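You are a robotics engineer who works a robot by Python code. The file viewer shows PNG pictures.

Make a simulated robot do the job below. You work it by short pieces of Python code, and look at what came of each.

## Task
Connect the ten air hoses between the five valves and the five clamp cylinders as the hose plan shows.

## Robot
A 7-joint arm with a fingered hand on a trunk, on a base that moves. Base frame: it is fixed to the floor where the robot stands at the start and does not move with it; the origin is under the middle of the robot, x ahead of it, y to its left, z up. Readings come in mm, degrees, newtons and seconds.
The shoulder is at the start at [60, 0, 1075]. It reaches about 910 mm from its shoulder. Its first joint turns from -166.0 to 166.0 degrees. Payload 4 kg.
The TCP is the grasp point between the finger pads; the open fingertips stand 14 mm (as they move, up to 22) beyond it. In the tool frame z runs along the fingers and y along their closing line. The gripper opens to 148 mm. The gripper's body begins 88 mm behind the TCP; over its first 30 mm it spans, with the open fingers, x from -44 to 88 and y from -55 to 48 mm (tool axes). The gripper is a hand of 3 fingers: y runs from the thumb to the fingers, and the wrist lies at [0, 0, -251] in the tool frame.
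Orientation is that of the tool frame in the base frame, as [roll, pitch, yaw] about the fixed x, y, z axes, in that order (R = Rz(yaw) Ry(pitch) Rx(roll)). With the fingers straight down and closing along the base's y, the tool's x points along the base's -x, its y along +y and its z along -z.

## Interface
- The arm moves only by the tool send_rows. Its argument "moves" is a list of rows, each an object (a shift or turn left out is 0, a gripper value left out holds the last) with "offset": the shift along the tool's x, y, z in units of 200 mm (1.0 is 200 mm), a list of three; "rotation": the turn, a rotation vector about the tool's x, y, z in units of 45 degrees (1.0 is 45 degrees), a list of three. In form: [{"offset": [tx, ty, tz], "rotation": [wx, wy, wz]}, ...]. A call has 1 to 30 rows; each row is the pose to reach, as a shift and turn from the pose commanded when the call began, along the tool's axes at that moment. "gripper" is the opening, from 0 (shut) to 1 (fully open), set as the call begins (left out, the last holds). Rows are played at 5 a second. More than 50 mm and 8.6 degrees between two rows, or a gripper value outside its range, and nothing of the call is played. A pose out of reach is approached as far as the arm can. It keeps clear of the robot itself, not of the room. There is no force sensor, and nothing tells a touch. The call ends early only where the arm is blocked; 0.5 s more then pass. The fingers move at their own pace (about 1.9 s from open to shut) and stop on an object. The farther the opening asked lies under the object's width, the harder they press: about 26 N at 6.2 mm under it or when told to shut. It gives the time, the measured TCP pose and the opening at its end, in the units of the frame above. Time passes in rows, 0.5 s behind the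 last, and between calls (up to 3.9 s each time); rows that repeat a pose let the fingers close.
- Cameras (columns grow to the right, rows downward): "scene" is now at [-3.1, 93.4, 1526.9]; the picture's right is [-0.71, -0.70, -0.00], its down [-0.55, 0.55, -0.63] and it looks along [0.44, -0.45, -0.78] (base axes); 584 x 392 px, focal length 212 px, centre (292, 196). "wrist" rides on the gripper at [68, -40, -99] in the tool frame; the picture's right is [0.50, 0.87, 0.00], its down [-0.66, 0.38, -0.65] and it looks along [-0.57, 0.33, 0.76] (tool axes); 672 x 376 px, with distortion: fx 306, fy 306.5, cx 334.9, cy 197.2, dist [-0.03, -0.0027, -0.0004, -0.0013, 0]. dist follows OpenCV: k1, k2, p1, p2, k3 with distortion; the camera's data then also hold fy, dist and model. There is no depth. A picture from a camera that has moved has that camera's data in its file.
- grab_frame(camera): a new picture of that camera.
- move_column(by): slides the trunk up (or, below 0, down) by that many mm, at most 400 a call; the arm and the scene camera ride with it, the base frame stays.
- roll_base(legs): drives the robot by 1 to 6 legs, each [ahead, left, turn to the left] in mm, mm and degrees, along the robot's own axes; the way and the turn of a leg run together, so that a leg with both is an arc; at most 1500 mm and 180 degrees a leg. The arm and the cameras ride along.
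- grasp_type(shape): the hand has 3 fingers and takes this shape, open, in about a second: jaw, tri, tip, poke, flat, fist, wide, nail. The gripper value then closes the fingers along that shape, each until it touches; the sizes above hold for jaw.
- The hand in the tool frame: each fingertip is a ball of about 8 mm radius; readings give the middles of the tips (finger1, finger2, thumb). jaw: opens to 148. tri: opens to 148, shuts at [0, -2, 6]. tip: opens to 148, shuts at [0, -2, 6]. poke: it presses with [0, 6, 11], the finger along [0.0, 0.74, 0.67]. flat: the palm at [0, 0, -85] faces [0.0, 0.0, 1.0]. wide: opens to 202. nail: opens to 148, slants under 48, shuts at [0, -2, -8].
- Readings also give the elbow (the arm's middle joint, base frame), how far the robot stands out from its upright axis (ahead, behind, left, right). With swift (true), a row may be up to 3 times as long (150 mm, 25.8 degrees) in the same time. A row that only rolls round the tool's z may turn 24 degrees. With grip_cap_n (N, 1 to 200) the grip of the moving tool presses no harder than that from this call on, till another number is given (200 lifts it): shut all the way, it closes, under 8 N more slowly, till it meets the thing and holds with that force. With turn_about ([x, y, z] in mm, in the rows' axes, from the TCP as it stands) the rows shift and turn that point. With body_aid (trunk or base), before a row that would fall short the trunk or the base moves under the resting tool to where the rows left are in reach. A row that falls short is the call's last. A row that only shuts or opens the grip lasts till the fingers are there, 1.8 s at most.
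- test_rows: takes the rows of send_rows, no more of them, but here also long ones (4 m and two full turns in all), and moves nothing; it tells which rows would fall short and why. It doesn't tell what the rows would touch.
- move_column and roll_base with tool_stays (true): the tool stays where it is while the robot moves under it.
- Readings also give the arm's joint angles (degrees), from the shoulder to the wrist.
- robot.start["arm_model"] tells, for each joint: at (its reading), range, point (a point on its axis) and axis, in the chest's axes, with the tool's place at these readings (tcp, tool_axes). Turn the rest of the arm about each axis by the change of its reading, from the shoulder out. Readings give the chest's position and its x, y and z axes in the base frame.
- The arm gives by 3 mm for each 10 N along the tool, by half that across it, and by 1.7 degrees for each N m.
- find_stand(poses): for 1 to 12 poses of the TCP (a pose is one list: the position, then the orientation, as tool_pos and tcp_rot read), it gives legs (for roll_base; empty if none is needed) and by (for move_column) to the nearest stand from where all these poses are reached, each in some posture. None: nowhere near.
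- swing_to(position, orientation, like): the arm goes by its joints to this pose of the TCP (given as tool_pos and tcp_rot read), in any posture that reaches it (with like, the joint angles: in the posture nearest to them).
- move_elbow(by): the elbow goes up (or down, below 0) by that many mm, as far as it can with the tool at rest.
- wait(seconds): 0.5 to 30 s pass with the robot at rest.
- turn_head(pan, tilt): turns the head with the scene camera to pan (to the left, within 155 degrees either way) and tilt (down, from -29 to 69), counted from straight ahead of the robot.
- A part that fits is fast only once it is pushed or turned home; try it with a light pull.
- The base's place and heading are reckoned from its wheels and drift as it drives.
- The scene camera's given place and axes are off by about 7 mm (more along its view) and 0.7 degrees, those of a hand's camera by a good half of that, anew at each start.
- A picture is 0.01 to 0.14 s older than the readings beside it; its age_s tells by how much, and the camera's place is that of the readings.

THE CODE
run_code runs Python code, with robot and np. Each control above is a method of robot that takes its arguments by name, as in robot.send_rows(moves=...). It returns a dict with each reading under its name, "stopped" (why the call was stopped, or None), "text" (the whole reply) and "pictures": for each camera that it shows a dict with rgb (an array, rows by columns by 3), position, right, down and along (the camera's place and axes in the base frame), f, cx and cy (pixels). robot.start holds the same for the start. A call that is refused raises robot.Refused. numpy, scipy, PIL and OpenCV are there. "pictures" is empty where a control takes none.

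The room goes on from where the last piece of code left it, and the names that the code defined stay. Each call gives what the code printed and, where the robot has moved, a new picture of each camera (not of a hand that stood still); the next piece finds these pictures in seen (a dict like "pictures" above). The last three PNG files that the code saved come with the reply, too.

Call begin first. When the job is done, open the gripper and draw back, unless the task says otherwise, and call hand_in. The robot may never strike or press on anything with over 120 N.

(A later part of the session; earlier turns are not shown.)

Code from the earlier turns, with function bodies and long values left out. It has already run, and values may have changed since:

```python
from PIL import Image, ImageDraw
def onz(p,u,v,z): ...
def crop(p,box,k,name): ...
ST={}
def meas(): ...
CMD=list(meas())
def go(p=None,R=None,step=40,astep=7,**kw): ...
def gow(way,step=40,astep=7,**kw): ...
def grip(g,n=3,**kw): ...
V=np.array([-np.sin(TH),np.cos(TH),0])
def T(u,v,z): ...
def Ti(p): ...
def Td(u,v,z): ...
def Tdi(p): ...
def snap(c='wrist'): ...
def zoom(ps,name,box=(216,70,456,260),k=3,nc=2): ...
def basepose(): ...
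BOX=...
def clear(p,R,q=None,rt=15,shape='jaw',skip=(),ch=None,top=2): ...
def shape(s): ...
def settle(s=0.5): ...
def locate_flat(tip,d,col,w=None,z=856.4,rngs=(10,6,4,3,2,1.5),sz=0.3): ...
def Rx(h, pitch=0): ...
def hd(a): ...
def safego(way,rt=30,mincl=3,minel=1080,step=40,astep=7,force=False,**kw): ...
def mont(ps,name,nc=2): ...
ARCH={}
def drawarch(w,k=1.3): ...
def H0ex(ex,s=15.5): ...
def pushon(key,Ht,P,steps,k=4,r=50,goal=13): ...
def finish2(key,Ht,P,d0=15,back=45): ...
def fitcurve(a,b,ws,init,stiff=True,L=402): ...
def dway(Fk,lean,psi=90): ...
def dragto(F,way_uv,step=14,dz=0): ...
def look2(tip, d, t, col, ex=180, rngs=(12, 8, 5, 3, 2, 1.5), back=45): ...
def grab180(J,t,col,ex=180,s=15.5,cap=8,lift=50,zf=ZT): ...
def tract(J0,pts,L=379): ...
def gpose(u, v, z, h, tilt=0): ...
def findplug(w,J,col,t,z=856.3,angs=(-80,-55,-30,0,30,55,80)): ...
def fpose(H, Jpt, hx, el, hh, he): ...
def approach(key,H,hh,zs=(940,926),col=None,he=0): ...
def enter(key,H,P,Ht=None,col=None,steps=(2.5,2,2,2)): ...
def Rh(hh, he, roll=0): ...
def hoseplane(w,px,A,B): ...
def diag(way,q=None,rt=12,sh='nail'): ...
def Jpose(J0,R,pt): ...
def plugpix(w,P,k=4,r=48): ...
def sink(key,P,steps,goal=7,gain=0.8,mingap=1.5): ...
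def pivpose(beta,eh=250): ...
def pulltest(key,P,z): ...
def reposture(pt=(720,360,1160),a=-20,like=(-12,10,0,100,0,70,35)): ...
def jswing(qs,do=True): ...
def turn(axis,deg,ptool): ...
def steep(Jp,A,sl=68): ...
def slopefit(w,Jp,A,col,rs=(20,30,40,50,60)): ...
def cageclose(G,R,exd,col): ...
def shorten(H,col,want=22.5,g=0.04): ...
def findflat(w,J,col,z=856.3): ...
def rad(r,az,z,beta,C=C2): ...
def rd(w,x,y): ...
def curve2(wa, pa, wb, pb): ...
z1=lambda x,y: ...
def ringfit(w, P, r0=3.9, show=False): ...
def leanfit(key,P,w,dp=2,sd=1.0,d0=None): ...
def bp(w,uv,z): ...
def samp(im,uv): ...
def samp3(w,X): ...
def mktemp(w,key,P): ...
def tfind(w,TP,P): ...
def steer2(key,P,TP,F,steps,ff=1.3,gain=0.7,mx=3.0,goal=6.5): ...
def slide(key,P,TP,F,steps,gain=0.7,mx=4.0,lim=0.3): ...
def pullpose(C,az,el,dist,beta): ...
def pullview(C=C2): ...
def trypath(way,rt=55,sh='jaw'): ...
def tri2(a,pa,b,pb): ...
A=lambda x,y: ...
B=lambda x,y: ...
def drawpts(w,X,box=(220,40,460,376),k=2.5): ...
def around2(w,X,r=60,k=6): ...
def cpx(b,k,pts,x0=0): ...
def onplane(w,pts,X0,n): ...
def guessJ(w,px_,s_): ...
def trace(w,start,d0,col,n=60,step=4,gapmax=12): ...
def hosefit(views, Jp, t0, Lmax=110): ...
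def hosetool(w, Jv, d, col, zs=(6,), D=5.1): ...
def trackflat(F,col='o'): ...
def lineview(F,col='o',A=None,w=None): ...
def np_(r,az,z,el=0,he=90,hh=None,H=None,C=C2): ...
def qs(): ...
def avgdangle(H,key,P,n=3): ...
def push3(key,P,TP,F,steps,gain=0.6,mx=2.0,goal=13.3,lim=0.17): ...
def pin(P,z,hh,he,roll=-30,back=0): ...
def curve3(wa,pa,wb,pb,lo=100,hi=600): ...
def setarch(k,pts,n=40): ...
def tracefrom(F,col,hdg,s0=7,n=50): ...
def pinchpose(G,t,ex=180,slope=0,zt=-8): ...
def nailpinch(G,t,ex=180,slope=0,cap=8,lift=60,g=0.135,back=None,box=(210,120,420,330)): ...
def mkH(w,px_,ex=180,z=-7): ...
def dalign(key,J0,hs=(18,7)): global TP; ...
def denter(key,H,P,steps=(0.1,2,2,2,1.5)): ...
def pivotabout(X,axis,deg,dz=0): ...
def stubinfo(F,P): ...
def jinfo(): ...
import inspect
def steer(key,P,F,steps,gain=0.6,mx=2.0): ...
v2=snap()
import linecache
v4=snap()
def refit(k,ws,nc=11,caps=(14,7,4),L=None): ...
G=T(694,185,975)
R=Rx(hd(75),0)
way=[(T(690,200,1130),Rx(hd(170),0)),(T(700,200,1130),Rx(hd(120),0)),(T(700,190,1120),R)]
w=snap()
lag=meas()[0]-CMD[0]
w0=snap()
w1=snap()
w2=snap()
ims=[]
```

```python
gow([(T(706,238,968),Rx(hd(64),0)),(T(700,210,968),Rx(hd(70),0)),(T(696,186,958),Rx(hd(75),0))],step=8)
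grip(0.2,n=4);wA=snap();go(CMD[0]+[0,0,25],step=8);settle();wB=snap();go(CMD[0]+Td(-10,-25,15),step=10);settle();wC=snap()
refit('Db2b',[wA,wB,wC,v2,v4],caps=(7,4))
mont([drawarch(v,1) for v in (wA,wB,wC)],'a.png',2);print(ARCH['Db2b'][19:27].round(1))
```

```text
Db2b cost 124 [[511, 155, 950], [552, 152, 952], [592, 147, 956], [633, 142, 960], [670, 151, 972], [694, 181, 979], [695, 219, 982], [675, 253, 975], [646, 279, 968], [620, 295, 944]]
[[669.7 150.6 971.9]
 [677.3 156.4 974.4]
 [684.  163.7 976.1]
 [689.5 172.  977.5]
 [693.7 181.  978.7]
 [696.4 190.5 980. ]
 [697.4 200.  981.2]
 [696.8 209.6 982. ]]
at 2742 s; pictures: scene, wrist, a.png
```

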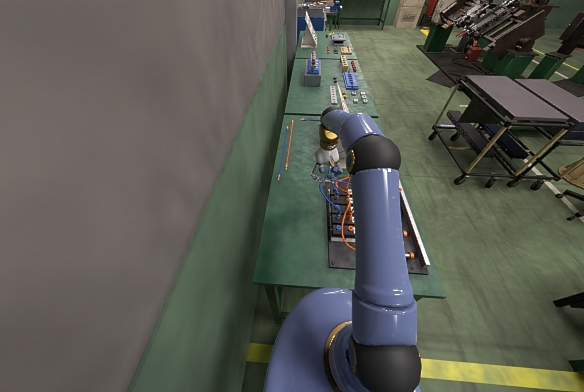

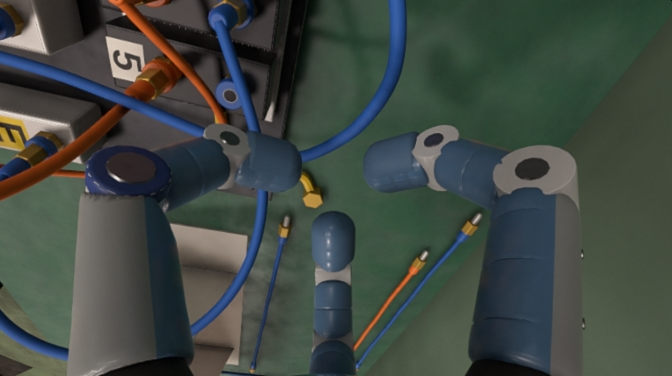

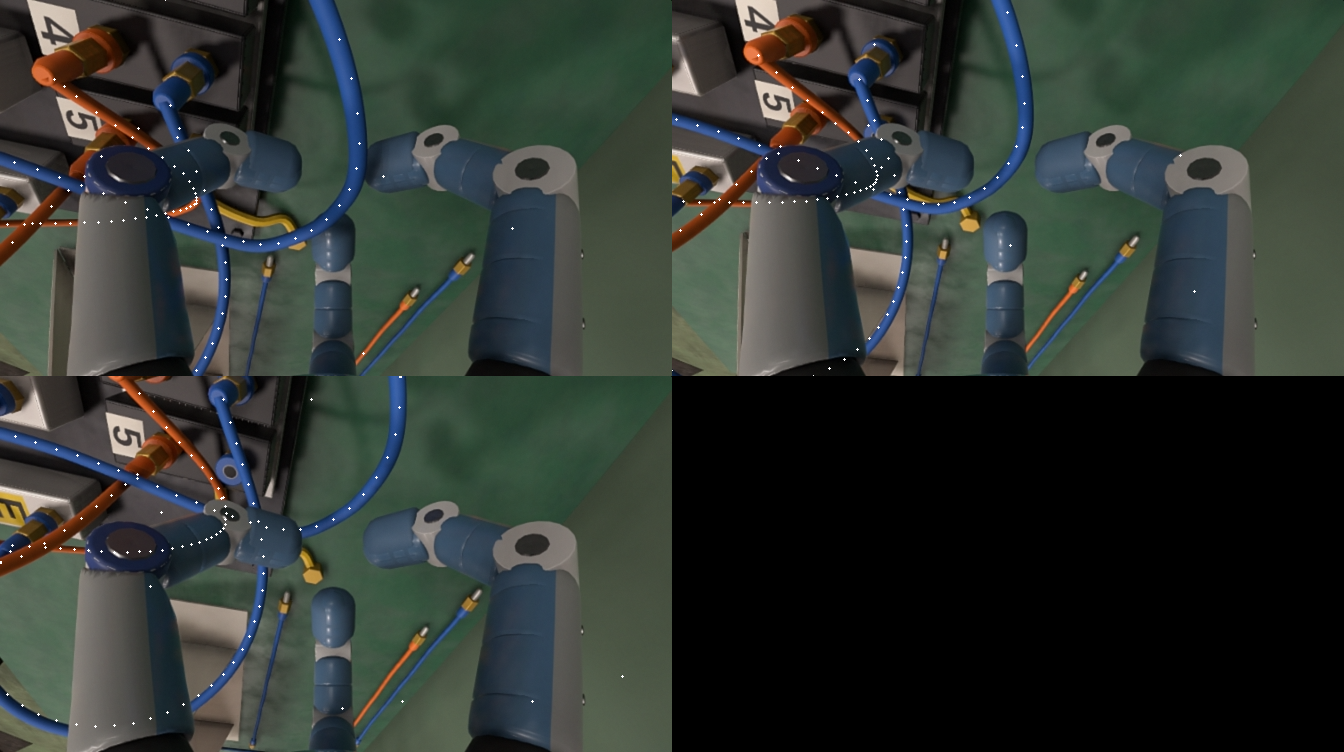

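```python
G=T(691.5,176,978);R=Rx(hd(64),-7);c=G-R@np.array([0,-2,-5.5])
go(c+[0,0,20],R,step=8,gripper=0.16);settle();lag=meas()[0]-CMD[0];print(Tdi(lag))
go(c-lag*[0.5,0.5,1],R,step=5);w0=snap();print(R.T@(G-meas()[0]))
print(grip(0,n=8,grip_cap_n=10));w1=snap()
zoom([w0,w1],'a.png',(220,80,440,280),3,2)
```

```text
[1.3 0.5 5. ]
[ 1.3 -1.3 -5.2]
(2.9, [[10.0, 4.6, -6.8], [-9.1, 5.2, -7.9], [-0.6, -10.3, -8.0]])
at 2747 s; pictures: scene, wrist, a.png
```

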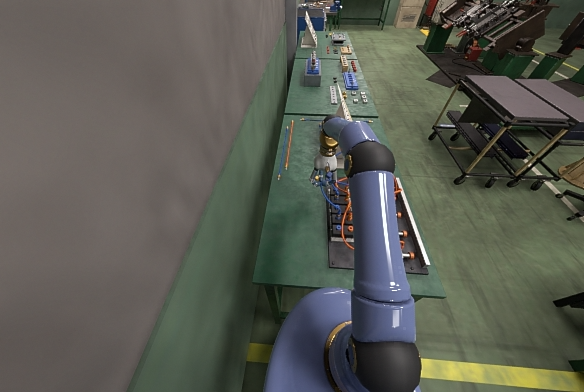

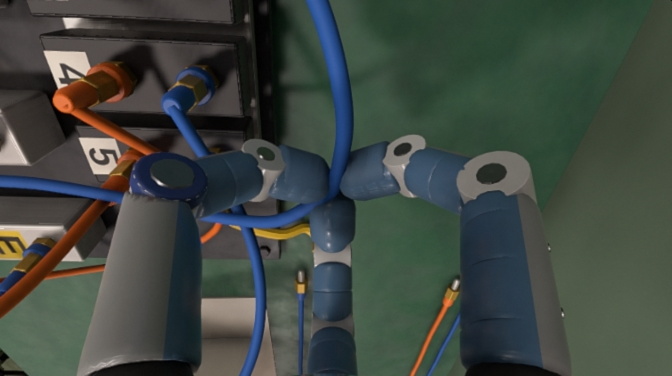

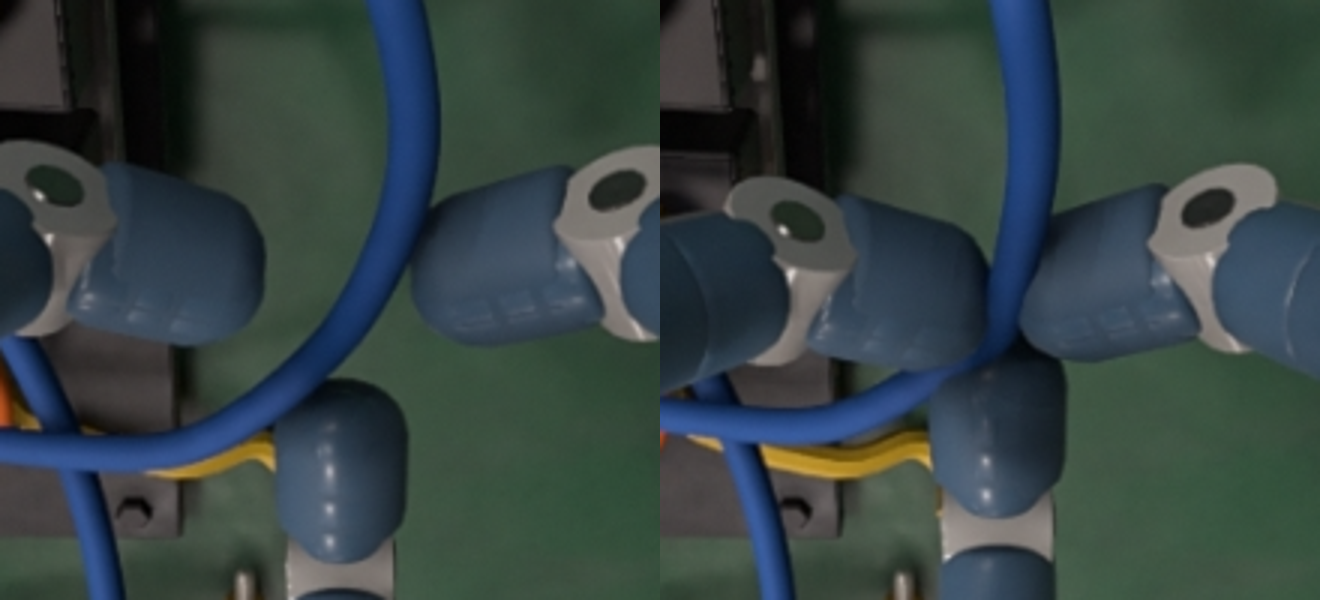

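```python
ims=[]
for pt,a in (((692,200,968),52),((688,222,962),42),((680,246,955),34)):
    go(T(*pt),Rx(hd(a),0),step=6,astep=3);ims.append(snap());print(ST['finger_gap'],Tdi(meas()[0]-CMD[0]))
ims.append(np.array(Image.fromarray(snap('scene')['rgb']).crop((290,160,402,223)).resize((672,376),Image.BICUBIC)))
mont(ims,'a.png',2)
```

```text
2.9 [-0.3  1.2  5.1]
2.9 [-0.1  0.2  5.1]
2.9 [ 0.1 -0.5  5.5]
at 2751 s; pictures: scene, wrist, a.png
```

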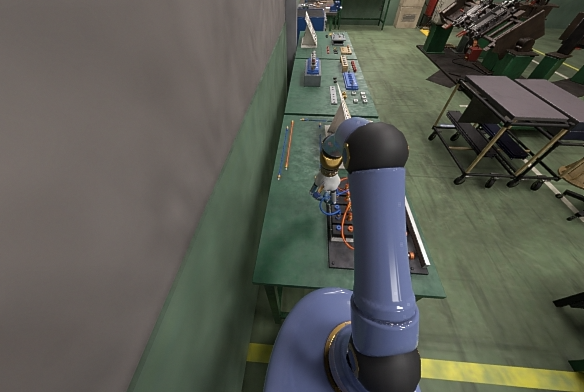

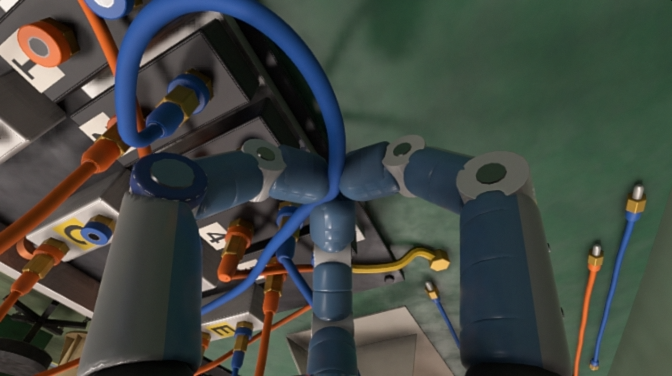

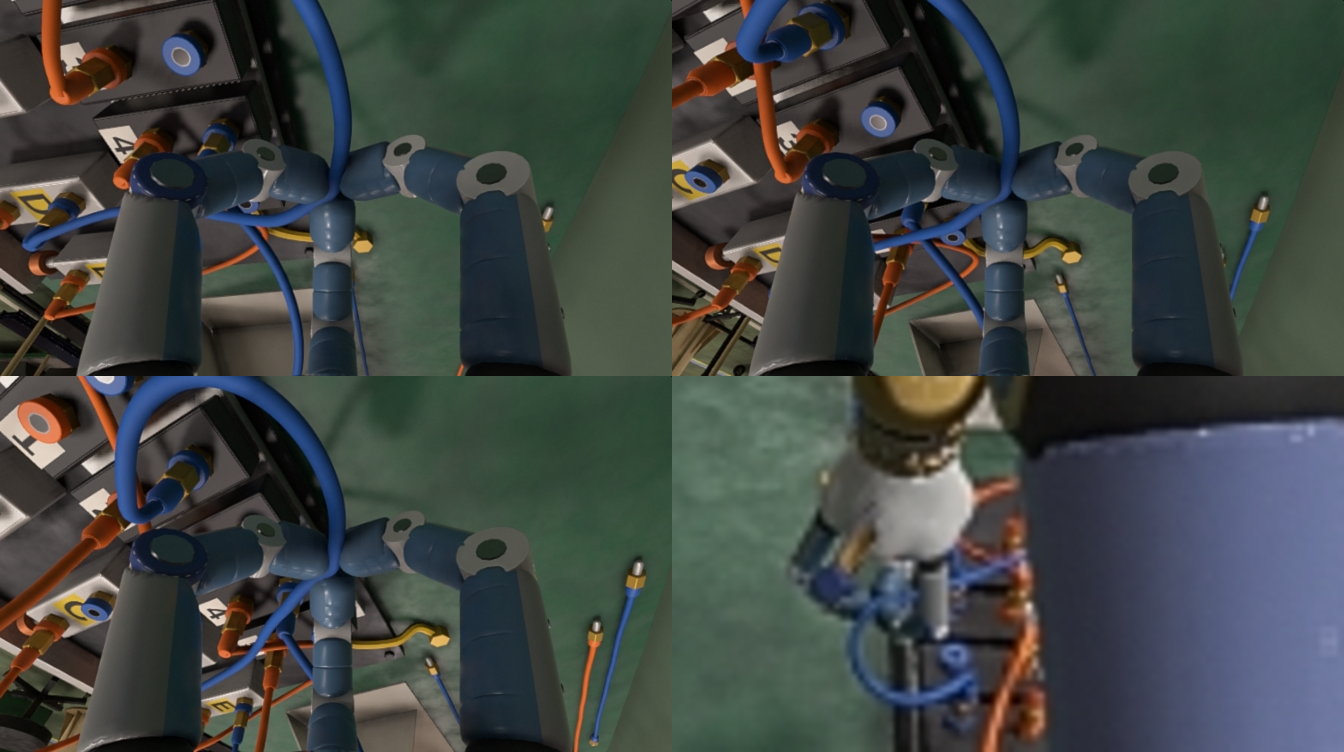

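```python
w=snap()
for x,y in ((318,203),(290,226),(272,250),(255,275),(232,295),(205,310)):
    print((x,y),[Ti(onz(w,x,y,z)).round().tolist() for z in (948,956,964)])
crop(w,(180,160,380,340),5,'a.png')
```

```text
(318, 203) [[662.0, 228.0, 947.0], [666.0, 235.0, 955.0], [670.0, 241.0, 963.0]]
(290, 226) [[641.0, 220.0, 947.0], [646.0, 227.0, 955.0], [651.0, 234.0, 963.0]]
(272, 250) [[621.0, 207.0, 947.0], [627.0, 215.0, 955.0], [634.0, 223.0, 963.0]]
(255, 275) [[597.0, 191.0, 947.0], [605.0, 200.0, 955.0], [613.0, 209.0, 963.0]]
(232, 295) [[568.0, 178.0, 947.0], [578.0, 188.0, 955.0], [589.0, 197.0, 963.0]]
(205, 310) [[536.0, 170.0, 947.0], [549.0, 180.0, 955.0], [561.0, 190.0, 963.0]]
at 2752 s; pictures: a.png
```

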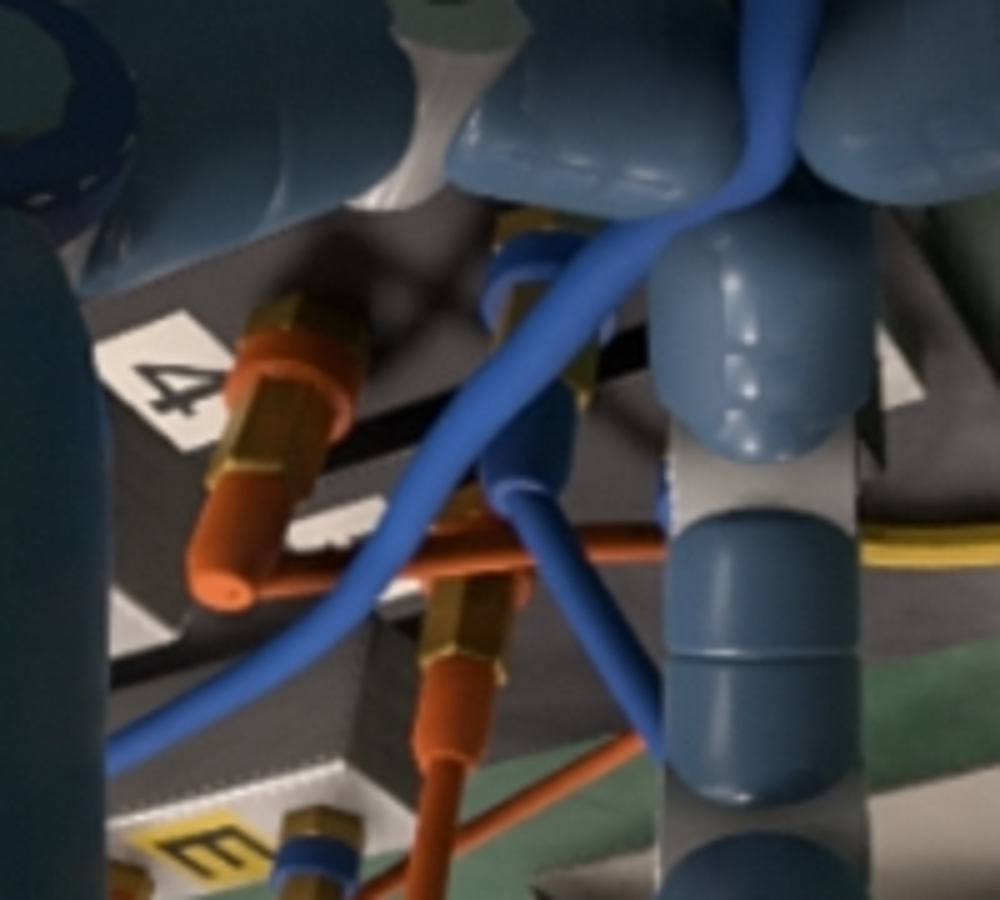

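```python
ims=[]
for pt,a in (((680,246,925),34),((684,236,905),32),((690,218,890),28)):
    print(clear(T(*pt),Rx(hd(a),0),None,14,'nail'))
    go(T(*pt),Rx(hd(a),0),step=6,astep=3);ims.append(snap());print(ST['finger_gap'],Tdi(meas()[0]-CMD[0]))
ims.append(np.array(Image.fromarray(snap('scene')['rgb']).crop((290,160,402,223)).resize((672,376),Image.BICUBIC)))
mont(ims,'a.png',2)
```

```text
[(14.6, '2b', 30), (19.5, '4b', 18)]
2.8 [0.6 0.9 4.9]
[(14.9, '2b', 31), (16.3, '4b', 19)]
2.9 [-0.5  1.3  4.1]
[(16.0, 'valves', 17), (24.5, '4b', 19)]
2.7 [-1.3  0.2  4.7]
at 2755 s; pictures: scene, wrist, a.png
```

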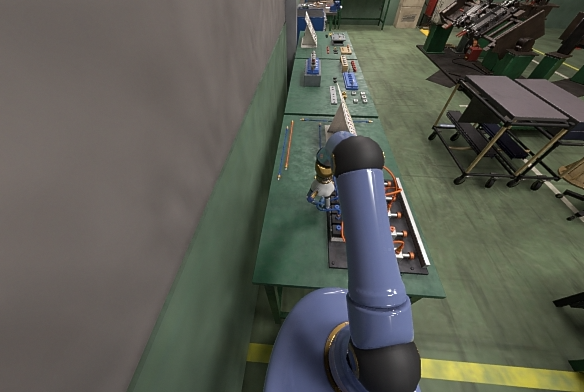

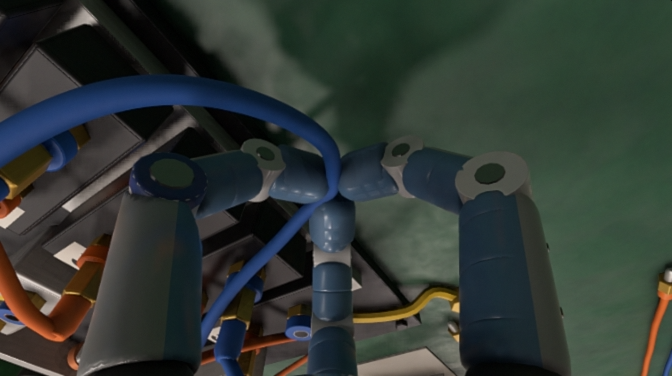

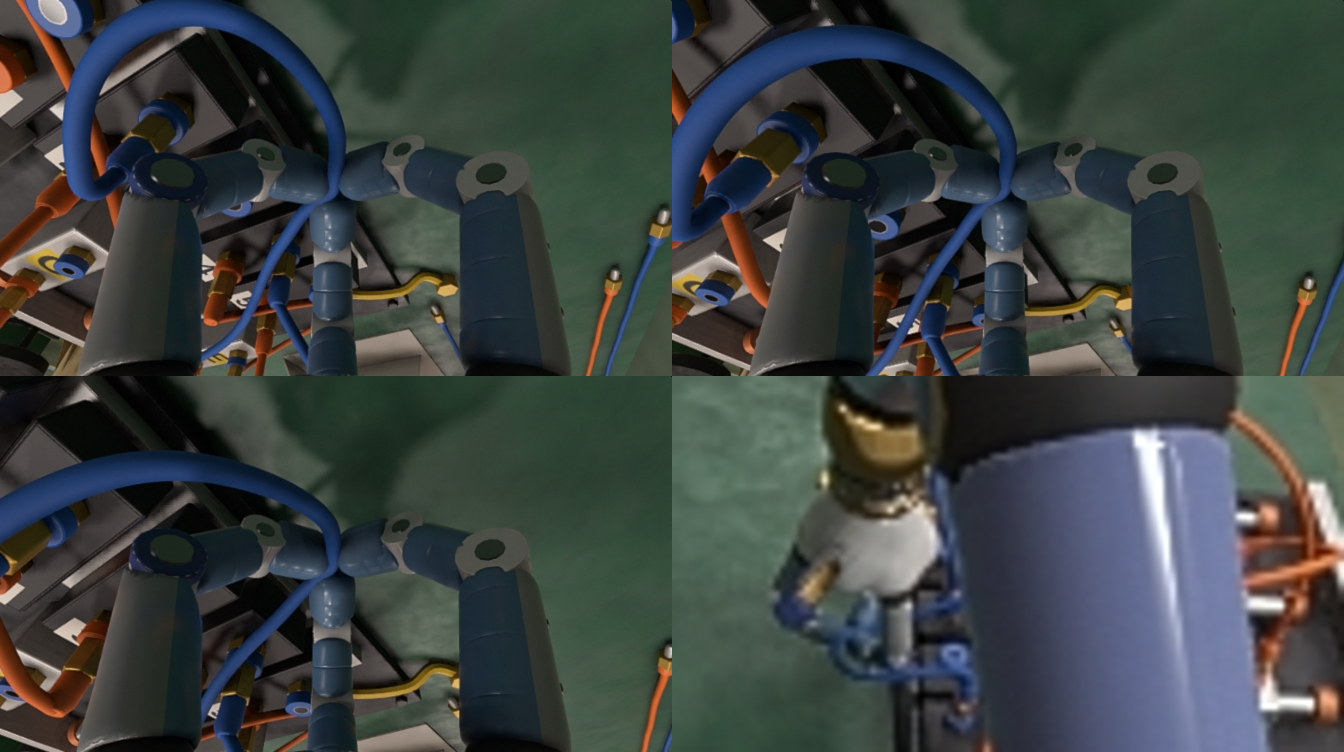

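```python
ims=[]
grip(0.12,n=3);ims.append(snap());grip(0.25,n=3);ims.append(snap());print(clear(*meas(),None,36,'nail'))
mont(ims,'a.png',2)
```

```text
[(8.7, 'valves', 15), (13.8, '2b', 31)]
at 2758 s; pictures: scene, wrist, a.png
```

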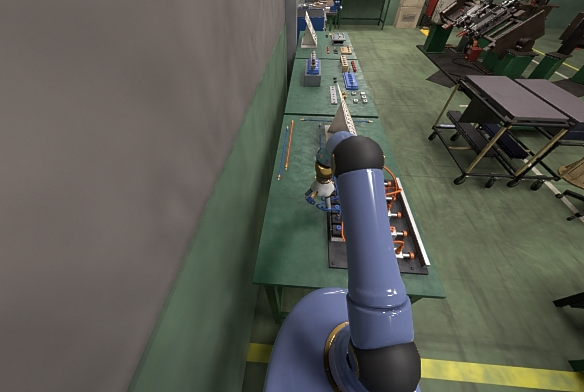

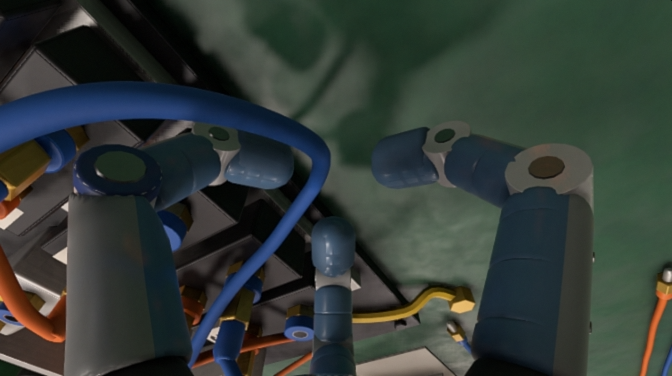

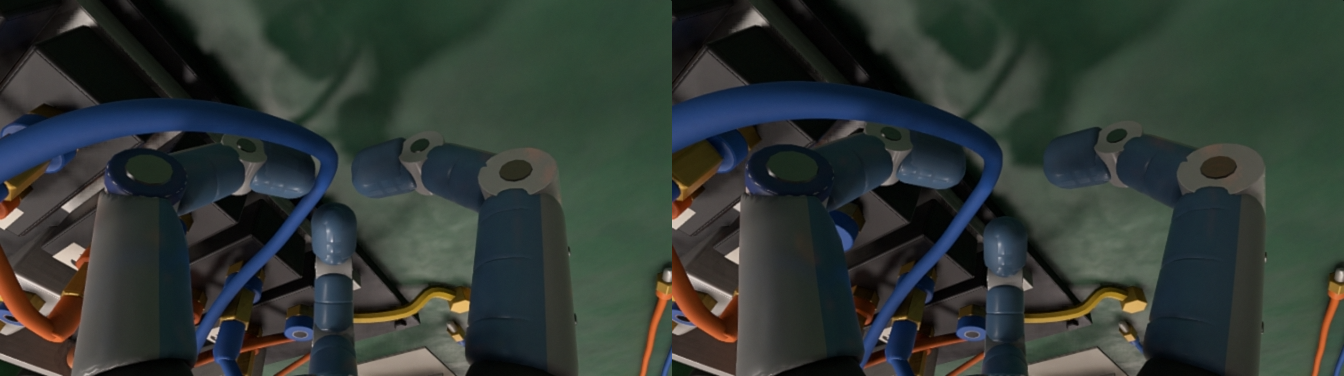

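```python
ims=[]
for dz in (15,20,30):
    go(CMD[0]+[0,0,dz],step=6);ims.append(snap())
go(CMD[0]+Td(10,0,70),step=15);ims.append(snap())
mont(ims,'a.png',2)
```

```text
at 2763 s; pictures: scene, wrist, a.png
```

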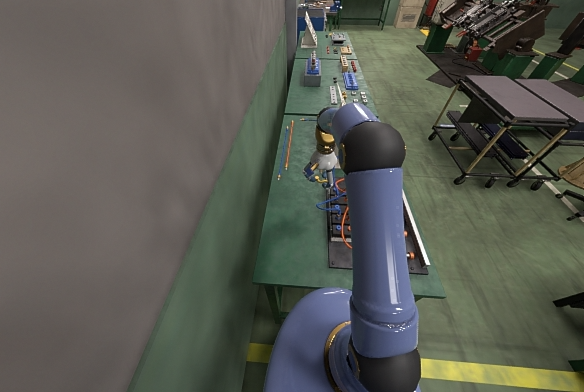

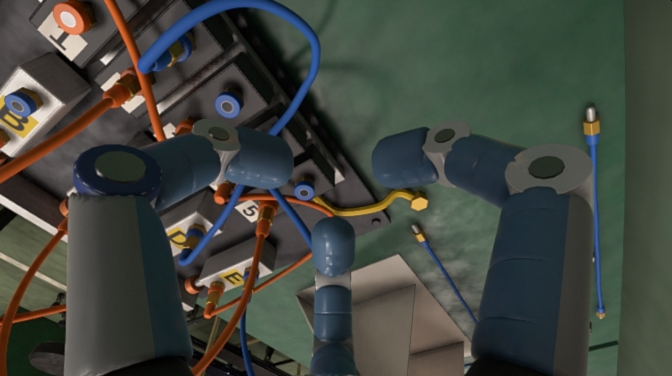

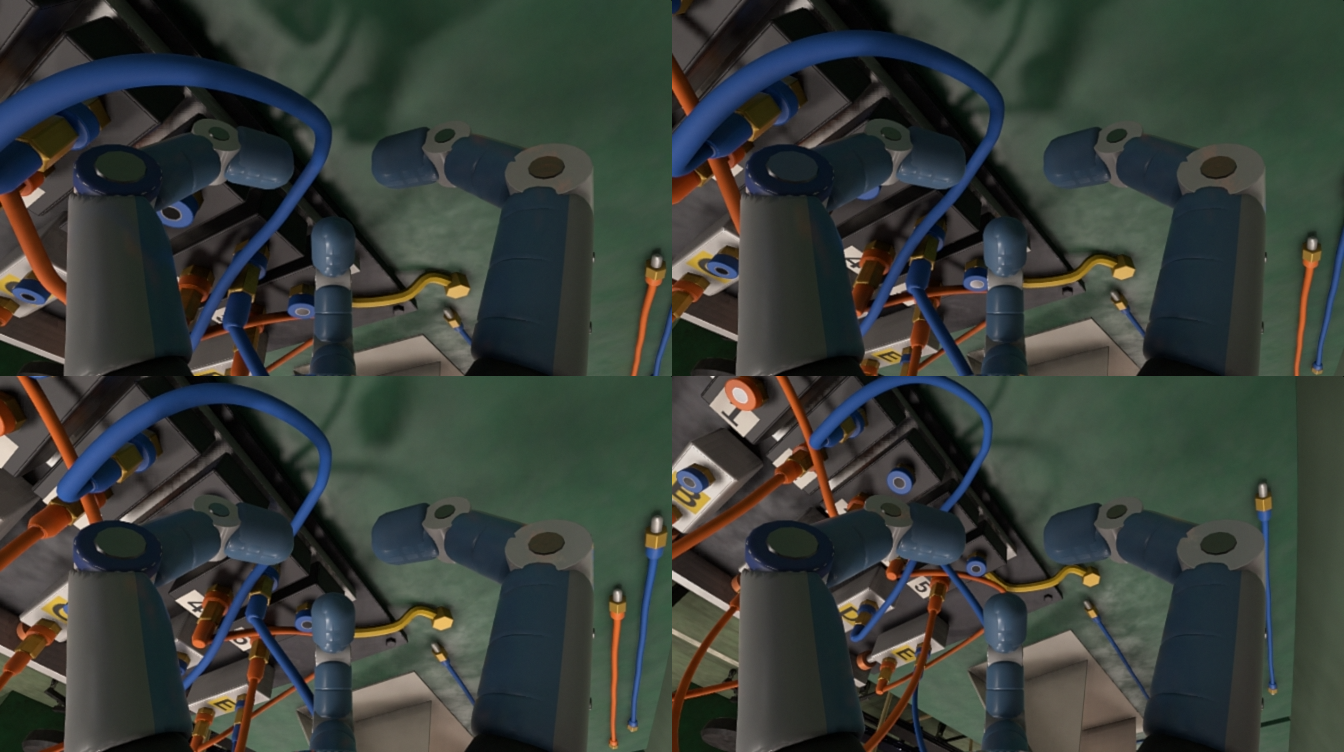

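```python
vs=ims[2:];grip(1.0,n=5)
safego([(T(740,140,1050),Rx(hd(28),-10))],82);settle();vs.append(snap())
safego([(T(720,260,1070),Rx(hd(60),-10))],82);settle();vs.append(snap())
setarch('Db2b',[(481,155,944),(520,166,950),(577,186,948),(622,205,928),(690,220,897),(705,255,910),(680,288,960),(635,298,975),(620,295,944)])
setarch('Eb4b',[(482,65,944),(486,62,985),(520,48,1040),(580,50,1058),(630,80,1040),(645,130,1000),(635,170,965),(622,195,945)])
refit('Db2b',vs,nc=13);refit('Eb4b',vs)
mont([drawarch(v,1) for v in vs],'a.png',2)
```

```text
err 0 marg 26(q6) q [-8, 61, -2, 34, 11, 89, -21] clear (82.1, '2b', 24) at 0/4 soft - elb 1289
err 0 marg 30(q6) q [-7, 35, 3, 78, 5, 75, -52] clear (108.0, '2b', 24) at 4/7 soft - elb 1318
Db2b len 419
Eb4b len 386
Db2b cost 101 [[512, 162, 941], [552, 174, 942], [589, 191, 940], [623, 205, 922], [660, 216, 908], [695, 236, 912], [705, 266, 937], [687, 291, 962], [650, 297, 970], [620, 295, 944]]
Eb4b cost 170 [[474, 54, 973], [484, 40, 1009], [518, 37, 1031], [559, 43, 1036], [594, 62, 1046], [625, 89, 1051], [643, 121, 1034], [645, 147, 1004], [634, 168, 972], [622, 195, 945]]
at 2769 s; pictures: scene, wrist, a.png
```

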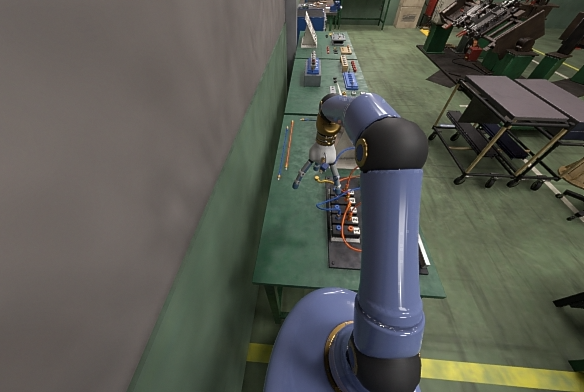

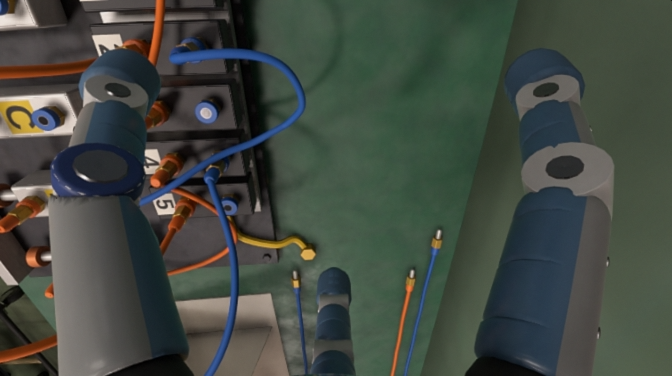

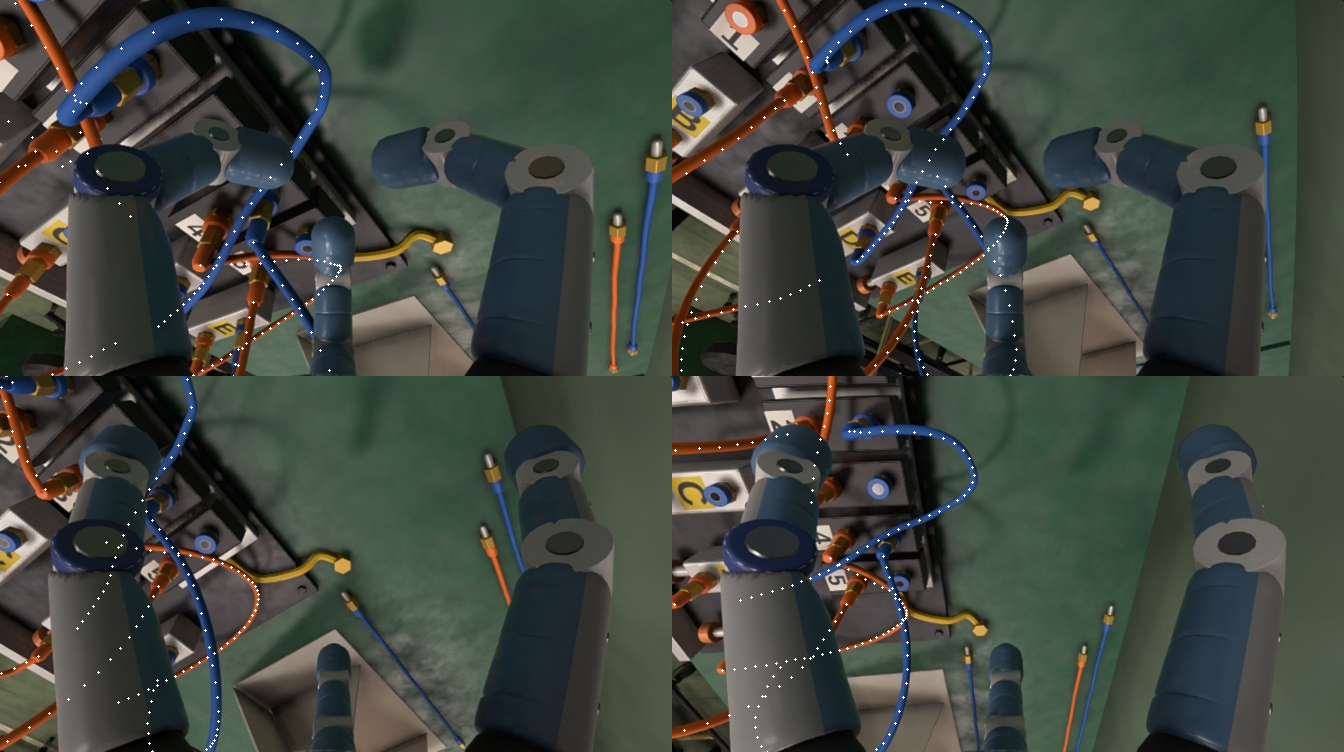

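```python
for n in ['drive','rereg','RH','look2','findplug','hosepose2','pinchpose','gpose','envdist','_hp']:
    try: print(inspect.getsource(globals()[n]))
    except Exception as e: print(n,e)
print(ST['stands out'],ST['robot x, y, heading'],Ti(np.array(ST['chest position'])))
ks=[k for k in linecache.cache if k.startswith('code') and 'dgrab(' in ''.join(linecache.cache[k][2])]
print(ks)
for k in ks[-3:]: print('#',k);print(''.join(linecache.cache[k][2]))
```

```text
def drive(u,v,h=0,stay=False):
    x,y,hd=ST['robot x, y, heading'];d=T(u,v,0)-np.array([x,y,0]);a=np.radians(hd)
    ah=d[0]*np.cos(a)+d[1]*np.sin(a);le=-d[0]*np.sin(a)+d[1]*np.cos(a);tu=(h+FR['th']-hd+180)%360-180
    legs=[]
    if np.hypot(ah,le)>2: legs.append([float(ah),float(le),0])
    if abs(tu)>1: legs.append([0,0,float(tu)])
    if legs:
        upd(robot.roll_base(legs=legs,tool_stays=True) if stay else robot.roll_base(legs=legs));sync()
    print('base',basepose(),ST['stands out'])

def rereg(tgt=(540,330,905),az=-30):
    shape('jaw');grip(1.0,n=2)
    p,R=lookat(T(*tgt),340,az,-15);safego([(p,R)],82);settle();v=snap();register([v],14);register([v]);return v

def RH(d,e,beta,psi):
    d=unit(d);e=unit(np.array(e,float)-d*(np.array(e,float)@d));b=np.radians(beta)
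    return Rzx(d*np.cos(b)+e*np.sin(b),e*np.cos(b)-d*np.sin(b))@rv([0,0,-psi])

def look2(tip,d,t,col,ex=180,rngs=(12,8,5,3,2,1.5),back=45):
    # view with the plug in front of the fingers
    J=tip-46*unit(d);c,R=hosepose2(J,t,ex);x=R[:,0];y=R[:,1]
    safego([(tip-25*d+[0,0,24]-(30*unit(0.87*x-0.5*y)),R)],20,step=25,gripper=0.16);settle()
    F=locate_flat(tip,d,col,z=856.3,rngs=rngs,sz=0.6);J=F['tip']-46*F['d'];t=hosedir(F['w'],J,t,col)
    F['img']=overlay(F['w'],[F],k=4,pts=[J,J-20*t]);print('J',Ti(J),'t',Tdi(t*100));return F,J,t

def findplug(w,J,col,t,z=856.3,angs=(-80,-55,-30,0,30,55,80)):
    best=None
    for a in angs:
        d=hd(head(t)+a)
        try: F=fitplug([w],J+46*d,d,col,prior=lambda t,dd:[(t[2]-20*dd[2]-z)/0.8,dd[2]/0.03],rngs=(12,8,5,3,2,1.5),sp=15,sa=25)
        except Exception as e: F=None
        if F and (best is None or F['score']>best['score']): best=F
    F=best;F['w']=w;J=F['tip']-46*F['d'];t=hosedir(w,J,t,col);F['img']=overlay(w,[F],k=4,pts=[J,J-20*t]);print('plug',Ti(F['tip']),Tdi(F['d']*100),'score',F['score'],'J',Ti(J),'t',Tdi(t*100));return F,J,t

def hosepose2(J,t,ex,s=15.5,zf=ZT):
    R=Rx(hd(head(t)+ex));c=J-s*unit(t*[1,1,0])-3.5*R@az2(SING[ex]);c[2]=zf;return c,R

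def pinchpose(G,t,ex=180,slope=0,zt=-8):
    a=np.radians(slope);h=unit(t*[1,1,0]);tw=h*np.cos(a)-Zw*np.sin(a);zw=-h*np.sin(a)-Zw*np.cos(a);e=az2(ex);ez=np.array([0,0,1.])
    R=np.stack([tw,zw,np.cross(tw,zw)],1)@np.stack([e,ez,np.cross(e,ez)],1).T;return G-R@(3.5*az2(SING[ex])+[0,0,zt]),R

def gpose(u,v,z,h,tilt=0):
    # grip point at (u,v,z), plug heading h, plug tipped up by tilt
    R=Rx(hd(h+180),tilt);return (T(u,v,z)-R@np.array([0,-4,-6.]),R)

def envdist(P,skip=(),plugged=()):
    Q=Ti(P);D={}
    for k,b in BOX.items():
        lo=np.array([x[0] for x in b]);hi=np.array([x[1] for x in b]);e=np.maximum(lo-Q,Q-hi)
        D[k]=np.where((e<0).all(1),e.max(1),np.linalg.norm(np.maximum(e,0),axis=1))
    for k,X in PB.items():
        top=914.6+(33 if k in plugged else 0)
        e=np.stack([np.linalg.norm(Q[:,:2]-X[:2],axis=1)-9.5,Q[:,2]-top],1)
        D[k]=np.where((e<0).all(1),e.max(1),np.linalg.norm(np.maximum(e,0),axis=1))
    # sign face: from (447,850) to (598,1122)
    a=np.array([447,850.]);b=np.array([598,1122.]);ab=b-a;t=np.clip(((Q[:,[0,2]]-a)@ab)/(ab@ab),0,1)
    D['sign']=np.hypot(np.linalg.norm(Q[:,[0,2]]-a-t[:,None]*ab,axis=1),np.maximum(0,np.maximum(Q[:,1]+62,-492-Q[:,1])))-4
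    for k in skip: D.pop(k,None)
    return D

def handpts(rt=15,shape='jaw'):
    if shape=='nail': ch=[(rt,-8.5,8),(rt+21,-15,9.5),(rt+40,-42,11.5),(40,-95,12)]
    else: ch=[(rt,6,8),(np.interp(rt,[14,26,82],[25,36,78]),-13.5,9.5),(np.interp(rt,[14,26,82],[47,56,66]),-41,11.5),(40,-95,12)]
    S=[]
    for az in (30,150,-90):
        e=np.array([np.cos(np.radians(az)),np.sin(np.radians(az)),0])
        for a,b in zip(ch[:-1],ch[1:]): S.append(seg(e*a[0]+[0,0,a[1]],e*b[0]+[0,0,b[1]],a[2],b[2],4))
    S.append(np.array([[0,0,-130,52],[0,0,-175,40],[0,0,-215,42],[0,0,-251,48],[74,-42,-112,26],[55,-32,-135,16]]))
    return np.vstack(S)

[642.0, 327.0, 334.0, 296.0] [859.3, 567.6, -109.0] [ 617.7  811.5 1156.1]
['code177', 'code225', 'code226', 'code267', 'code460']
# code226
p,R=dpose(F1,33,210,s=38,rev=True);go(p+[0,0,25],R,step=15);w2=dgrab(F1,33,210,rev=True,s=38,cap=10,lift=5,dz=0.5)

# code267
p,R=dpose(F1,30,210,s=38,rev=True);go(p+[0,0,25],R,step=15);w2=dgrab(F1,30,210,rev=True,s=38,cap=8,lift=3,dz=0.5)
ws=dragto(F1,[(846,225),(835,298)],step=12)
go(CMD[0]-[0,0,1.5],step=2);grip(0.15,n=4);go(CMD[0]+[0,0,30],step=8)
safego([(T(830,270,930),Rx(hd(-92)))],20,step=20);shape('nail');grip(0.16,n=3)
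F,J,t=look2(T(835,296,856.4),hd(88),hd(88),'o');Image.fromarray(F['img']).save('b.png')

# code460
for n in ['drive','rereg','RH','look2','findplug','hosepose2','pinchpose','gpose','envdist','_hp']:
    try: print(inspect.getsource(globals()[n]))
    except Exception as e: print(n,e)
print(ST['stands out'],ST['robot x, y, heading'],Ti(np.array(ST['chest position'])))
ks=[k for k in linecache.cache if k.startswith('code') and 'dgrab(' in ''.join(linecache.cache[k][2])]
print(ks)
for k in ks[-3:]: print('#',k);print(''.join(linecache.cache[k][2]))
at 2769 s; pictures: none, as the robot has not moved
```

```python
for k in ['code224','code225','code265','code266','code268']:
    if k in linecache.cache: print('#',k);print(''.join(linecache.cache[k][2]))
print(BOX)
w=vs[-1];FL={}
for nm,tip,col in (('B3',(679,-15),'b'),('B1',(890,47),'b'),('O3',(861,-33),'o')):
    FL[nm]=locate_flat(T(*tip,856.4),V,col,w=w)
mont([FL[k]['img'] for k in FL],'a.png',3)
print(basepose())
```

```text
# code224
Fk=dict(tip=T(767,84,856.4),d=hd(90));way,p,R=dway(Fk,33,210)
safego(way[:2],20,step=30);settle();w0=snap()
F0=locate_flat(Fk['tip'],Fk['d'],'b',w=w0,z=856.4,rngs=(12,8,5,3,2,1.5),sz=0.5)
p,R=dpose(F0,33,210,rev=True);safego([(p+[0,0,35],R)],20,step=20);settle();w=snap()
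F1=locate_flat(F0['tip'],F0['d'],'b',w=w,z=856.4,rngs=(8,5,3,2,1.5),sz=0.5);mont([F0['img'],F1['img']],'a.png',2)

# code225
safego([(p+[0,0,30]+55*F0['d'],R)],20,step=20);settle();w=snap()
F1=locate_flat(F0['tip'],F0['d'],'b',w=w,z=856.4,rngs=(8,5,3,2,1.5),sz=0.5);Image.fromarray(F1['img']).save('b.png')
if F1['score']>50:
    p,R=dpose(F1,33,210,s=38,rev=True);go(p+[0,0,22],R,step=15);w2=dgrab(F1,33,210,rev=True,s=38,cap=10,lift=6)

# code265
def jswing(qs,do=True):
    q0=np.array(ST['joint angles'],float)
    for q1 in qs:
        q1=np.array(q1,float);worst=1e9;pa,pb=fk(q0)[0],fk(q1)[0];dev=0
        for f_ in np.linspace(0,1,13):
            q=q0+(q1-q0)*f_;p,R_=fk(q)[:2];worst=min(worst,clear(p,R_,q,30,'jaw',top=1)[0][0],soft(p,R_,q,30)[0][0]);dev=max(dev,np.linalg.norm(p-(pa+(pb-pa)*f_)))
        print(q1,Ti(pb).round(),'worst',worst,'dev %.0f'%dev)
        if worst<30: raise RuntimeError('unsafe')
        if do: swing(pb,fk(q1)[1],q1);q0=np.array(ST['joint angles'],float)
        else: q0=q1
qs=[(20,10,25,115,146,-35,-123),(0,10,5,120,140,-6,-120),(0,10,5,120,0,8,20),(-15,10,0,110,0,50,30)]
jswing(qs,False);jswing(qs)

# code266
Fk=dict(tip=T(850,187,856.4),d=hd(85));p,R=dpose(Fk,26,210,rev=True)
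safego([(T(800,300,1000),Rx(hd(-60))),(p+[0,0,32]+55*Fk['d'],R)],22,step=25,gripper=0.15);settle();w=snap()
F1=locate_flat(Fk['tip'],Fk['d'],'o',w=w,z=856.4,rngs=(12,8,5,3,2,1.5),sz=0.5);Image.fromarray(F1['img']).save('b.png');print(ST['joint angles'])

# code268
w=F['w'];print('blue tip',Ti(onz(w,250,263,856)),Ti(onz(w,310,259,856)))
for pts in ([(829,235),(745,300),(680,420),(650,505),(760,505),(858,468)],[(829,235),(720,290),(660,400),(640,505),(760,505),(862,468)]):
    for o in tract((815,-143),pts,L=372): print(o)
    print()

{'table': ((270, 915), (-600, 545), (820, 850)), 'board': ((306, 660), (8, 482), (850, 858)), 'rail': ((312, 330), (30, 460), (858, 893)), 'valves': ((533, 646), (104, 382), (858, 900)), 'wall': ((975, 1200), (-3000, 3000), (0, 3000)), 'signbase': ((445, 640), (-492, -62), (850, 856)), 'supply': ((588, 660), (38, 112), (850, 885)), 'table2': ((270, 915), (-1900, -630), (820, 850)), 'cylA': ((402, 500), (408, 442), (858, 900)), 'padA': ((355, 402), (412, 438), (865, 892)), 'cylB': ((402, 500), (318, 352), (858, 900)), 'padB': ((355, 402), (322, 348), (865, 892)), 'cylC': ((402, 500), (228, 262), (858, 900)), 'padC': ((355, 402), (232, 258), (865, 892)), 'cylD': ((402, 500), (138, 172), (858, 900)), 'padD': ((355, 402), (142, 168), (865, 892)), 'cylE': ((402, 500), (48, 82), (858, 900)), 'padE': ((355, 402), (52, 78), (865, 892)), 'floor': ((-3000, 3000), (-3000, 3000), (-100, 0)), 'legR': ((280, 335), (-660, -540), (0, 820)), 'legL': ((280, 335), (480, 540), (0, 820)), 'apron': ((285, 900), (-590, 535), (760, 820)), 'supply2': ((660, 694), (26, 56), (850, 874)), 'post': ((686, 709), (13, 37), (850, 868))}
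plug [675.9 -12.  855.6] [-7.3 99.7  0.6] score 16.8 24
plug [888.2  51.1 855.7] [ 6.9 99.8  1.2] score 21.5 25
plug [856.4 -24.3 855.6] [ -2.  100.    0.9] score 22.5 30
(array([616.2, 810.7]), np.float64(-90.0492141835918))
at 2769 s; pictures: a.png
```

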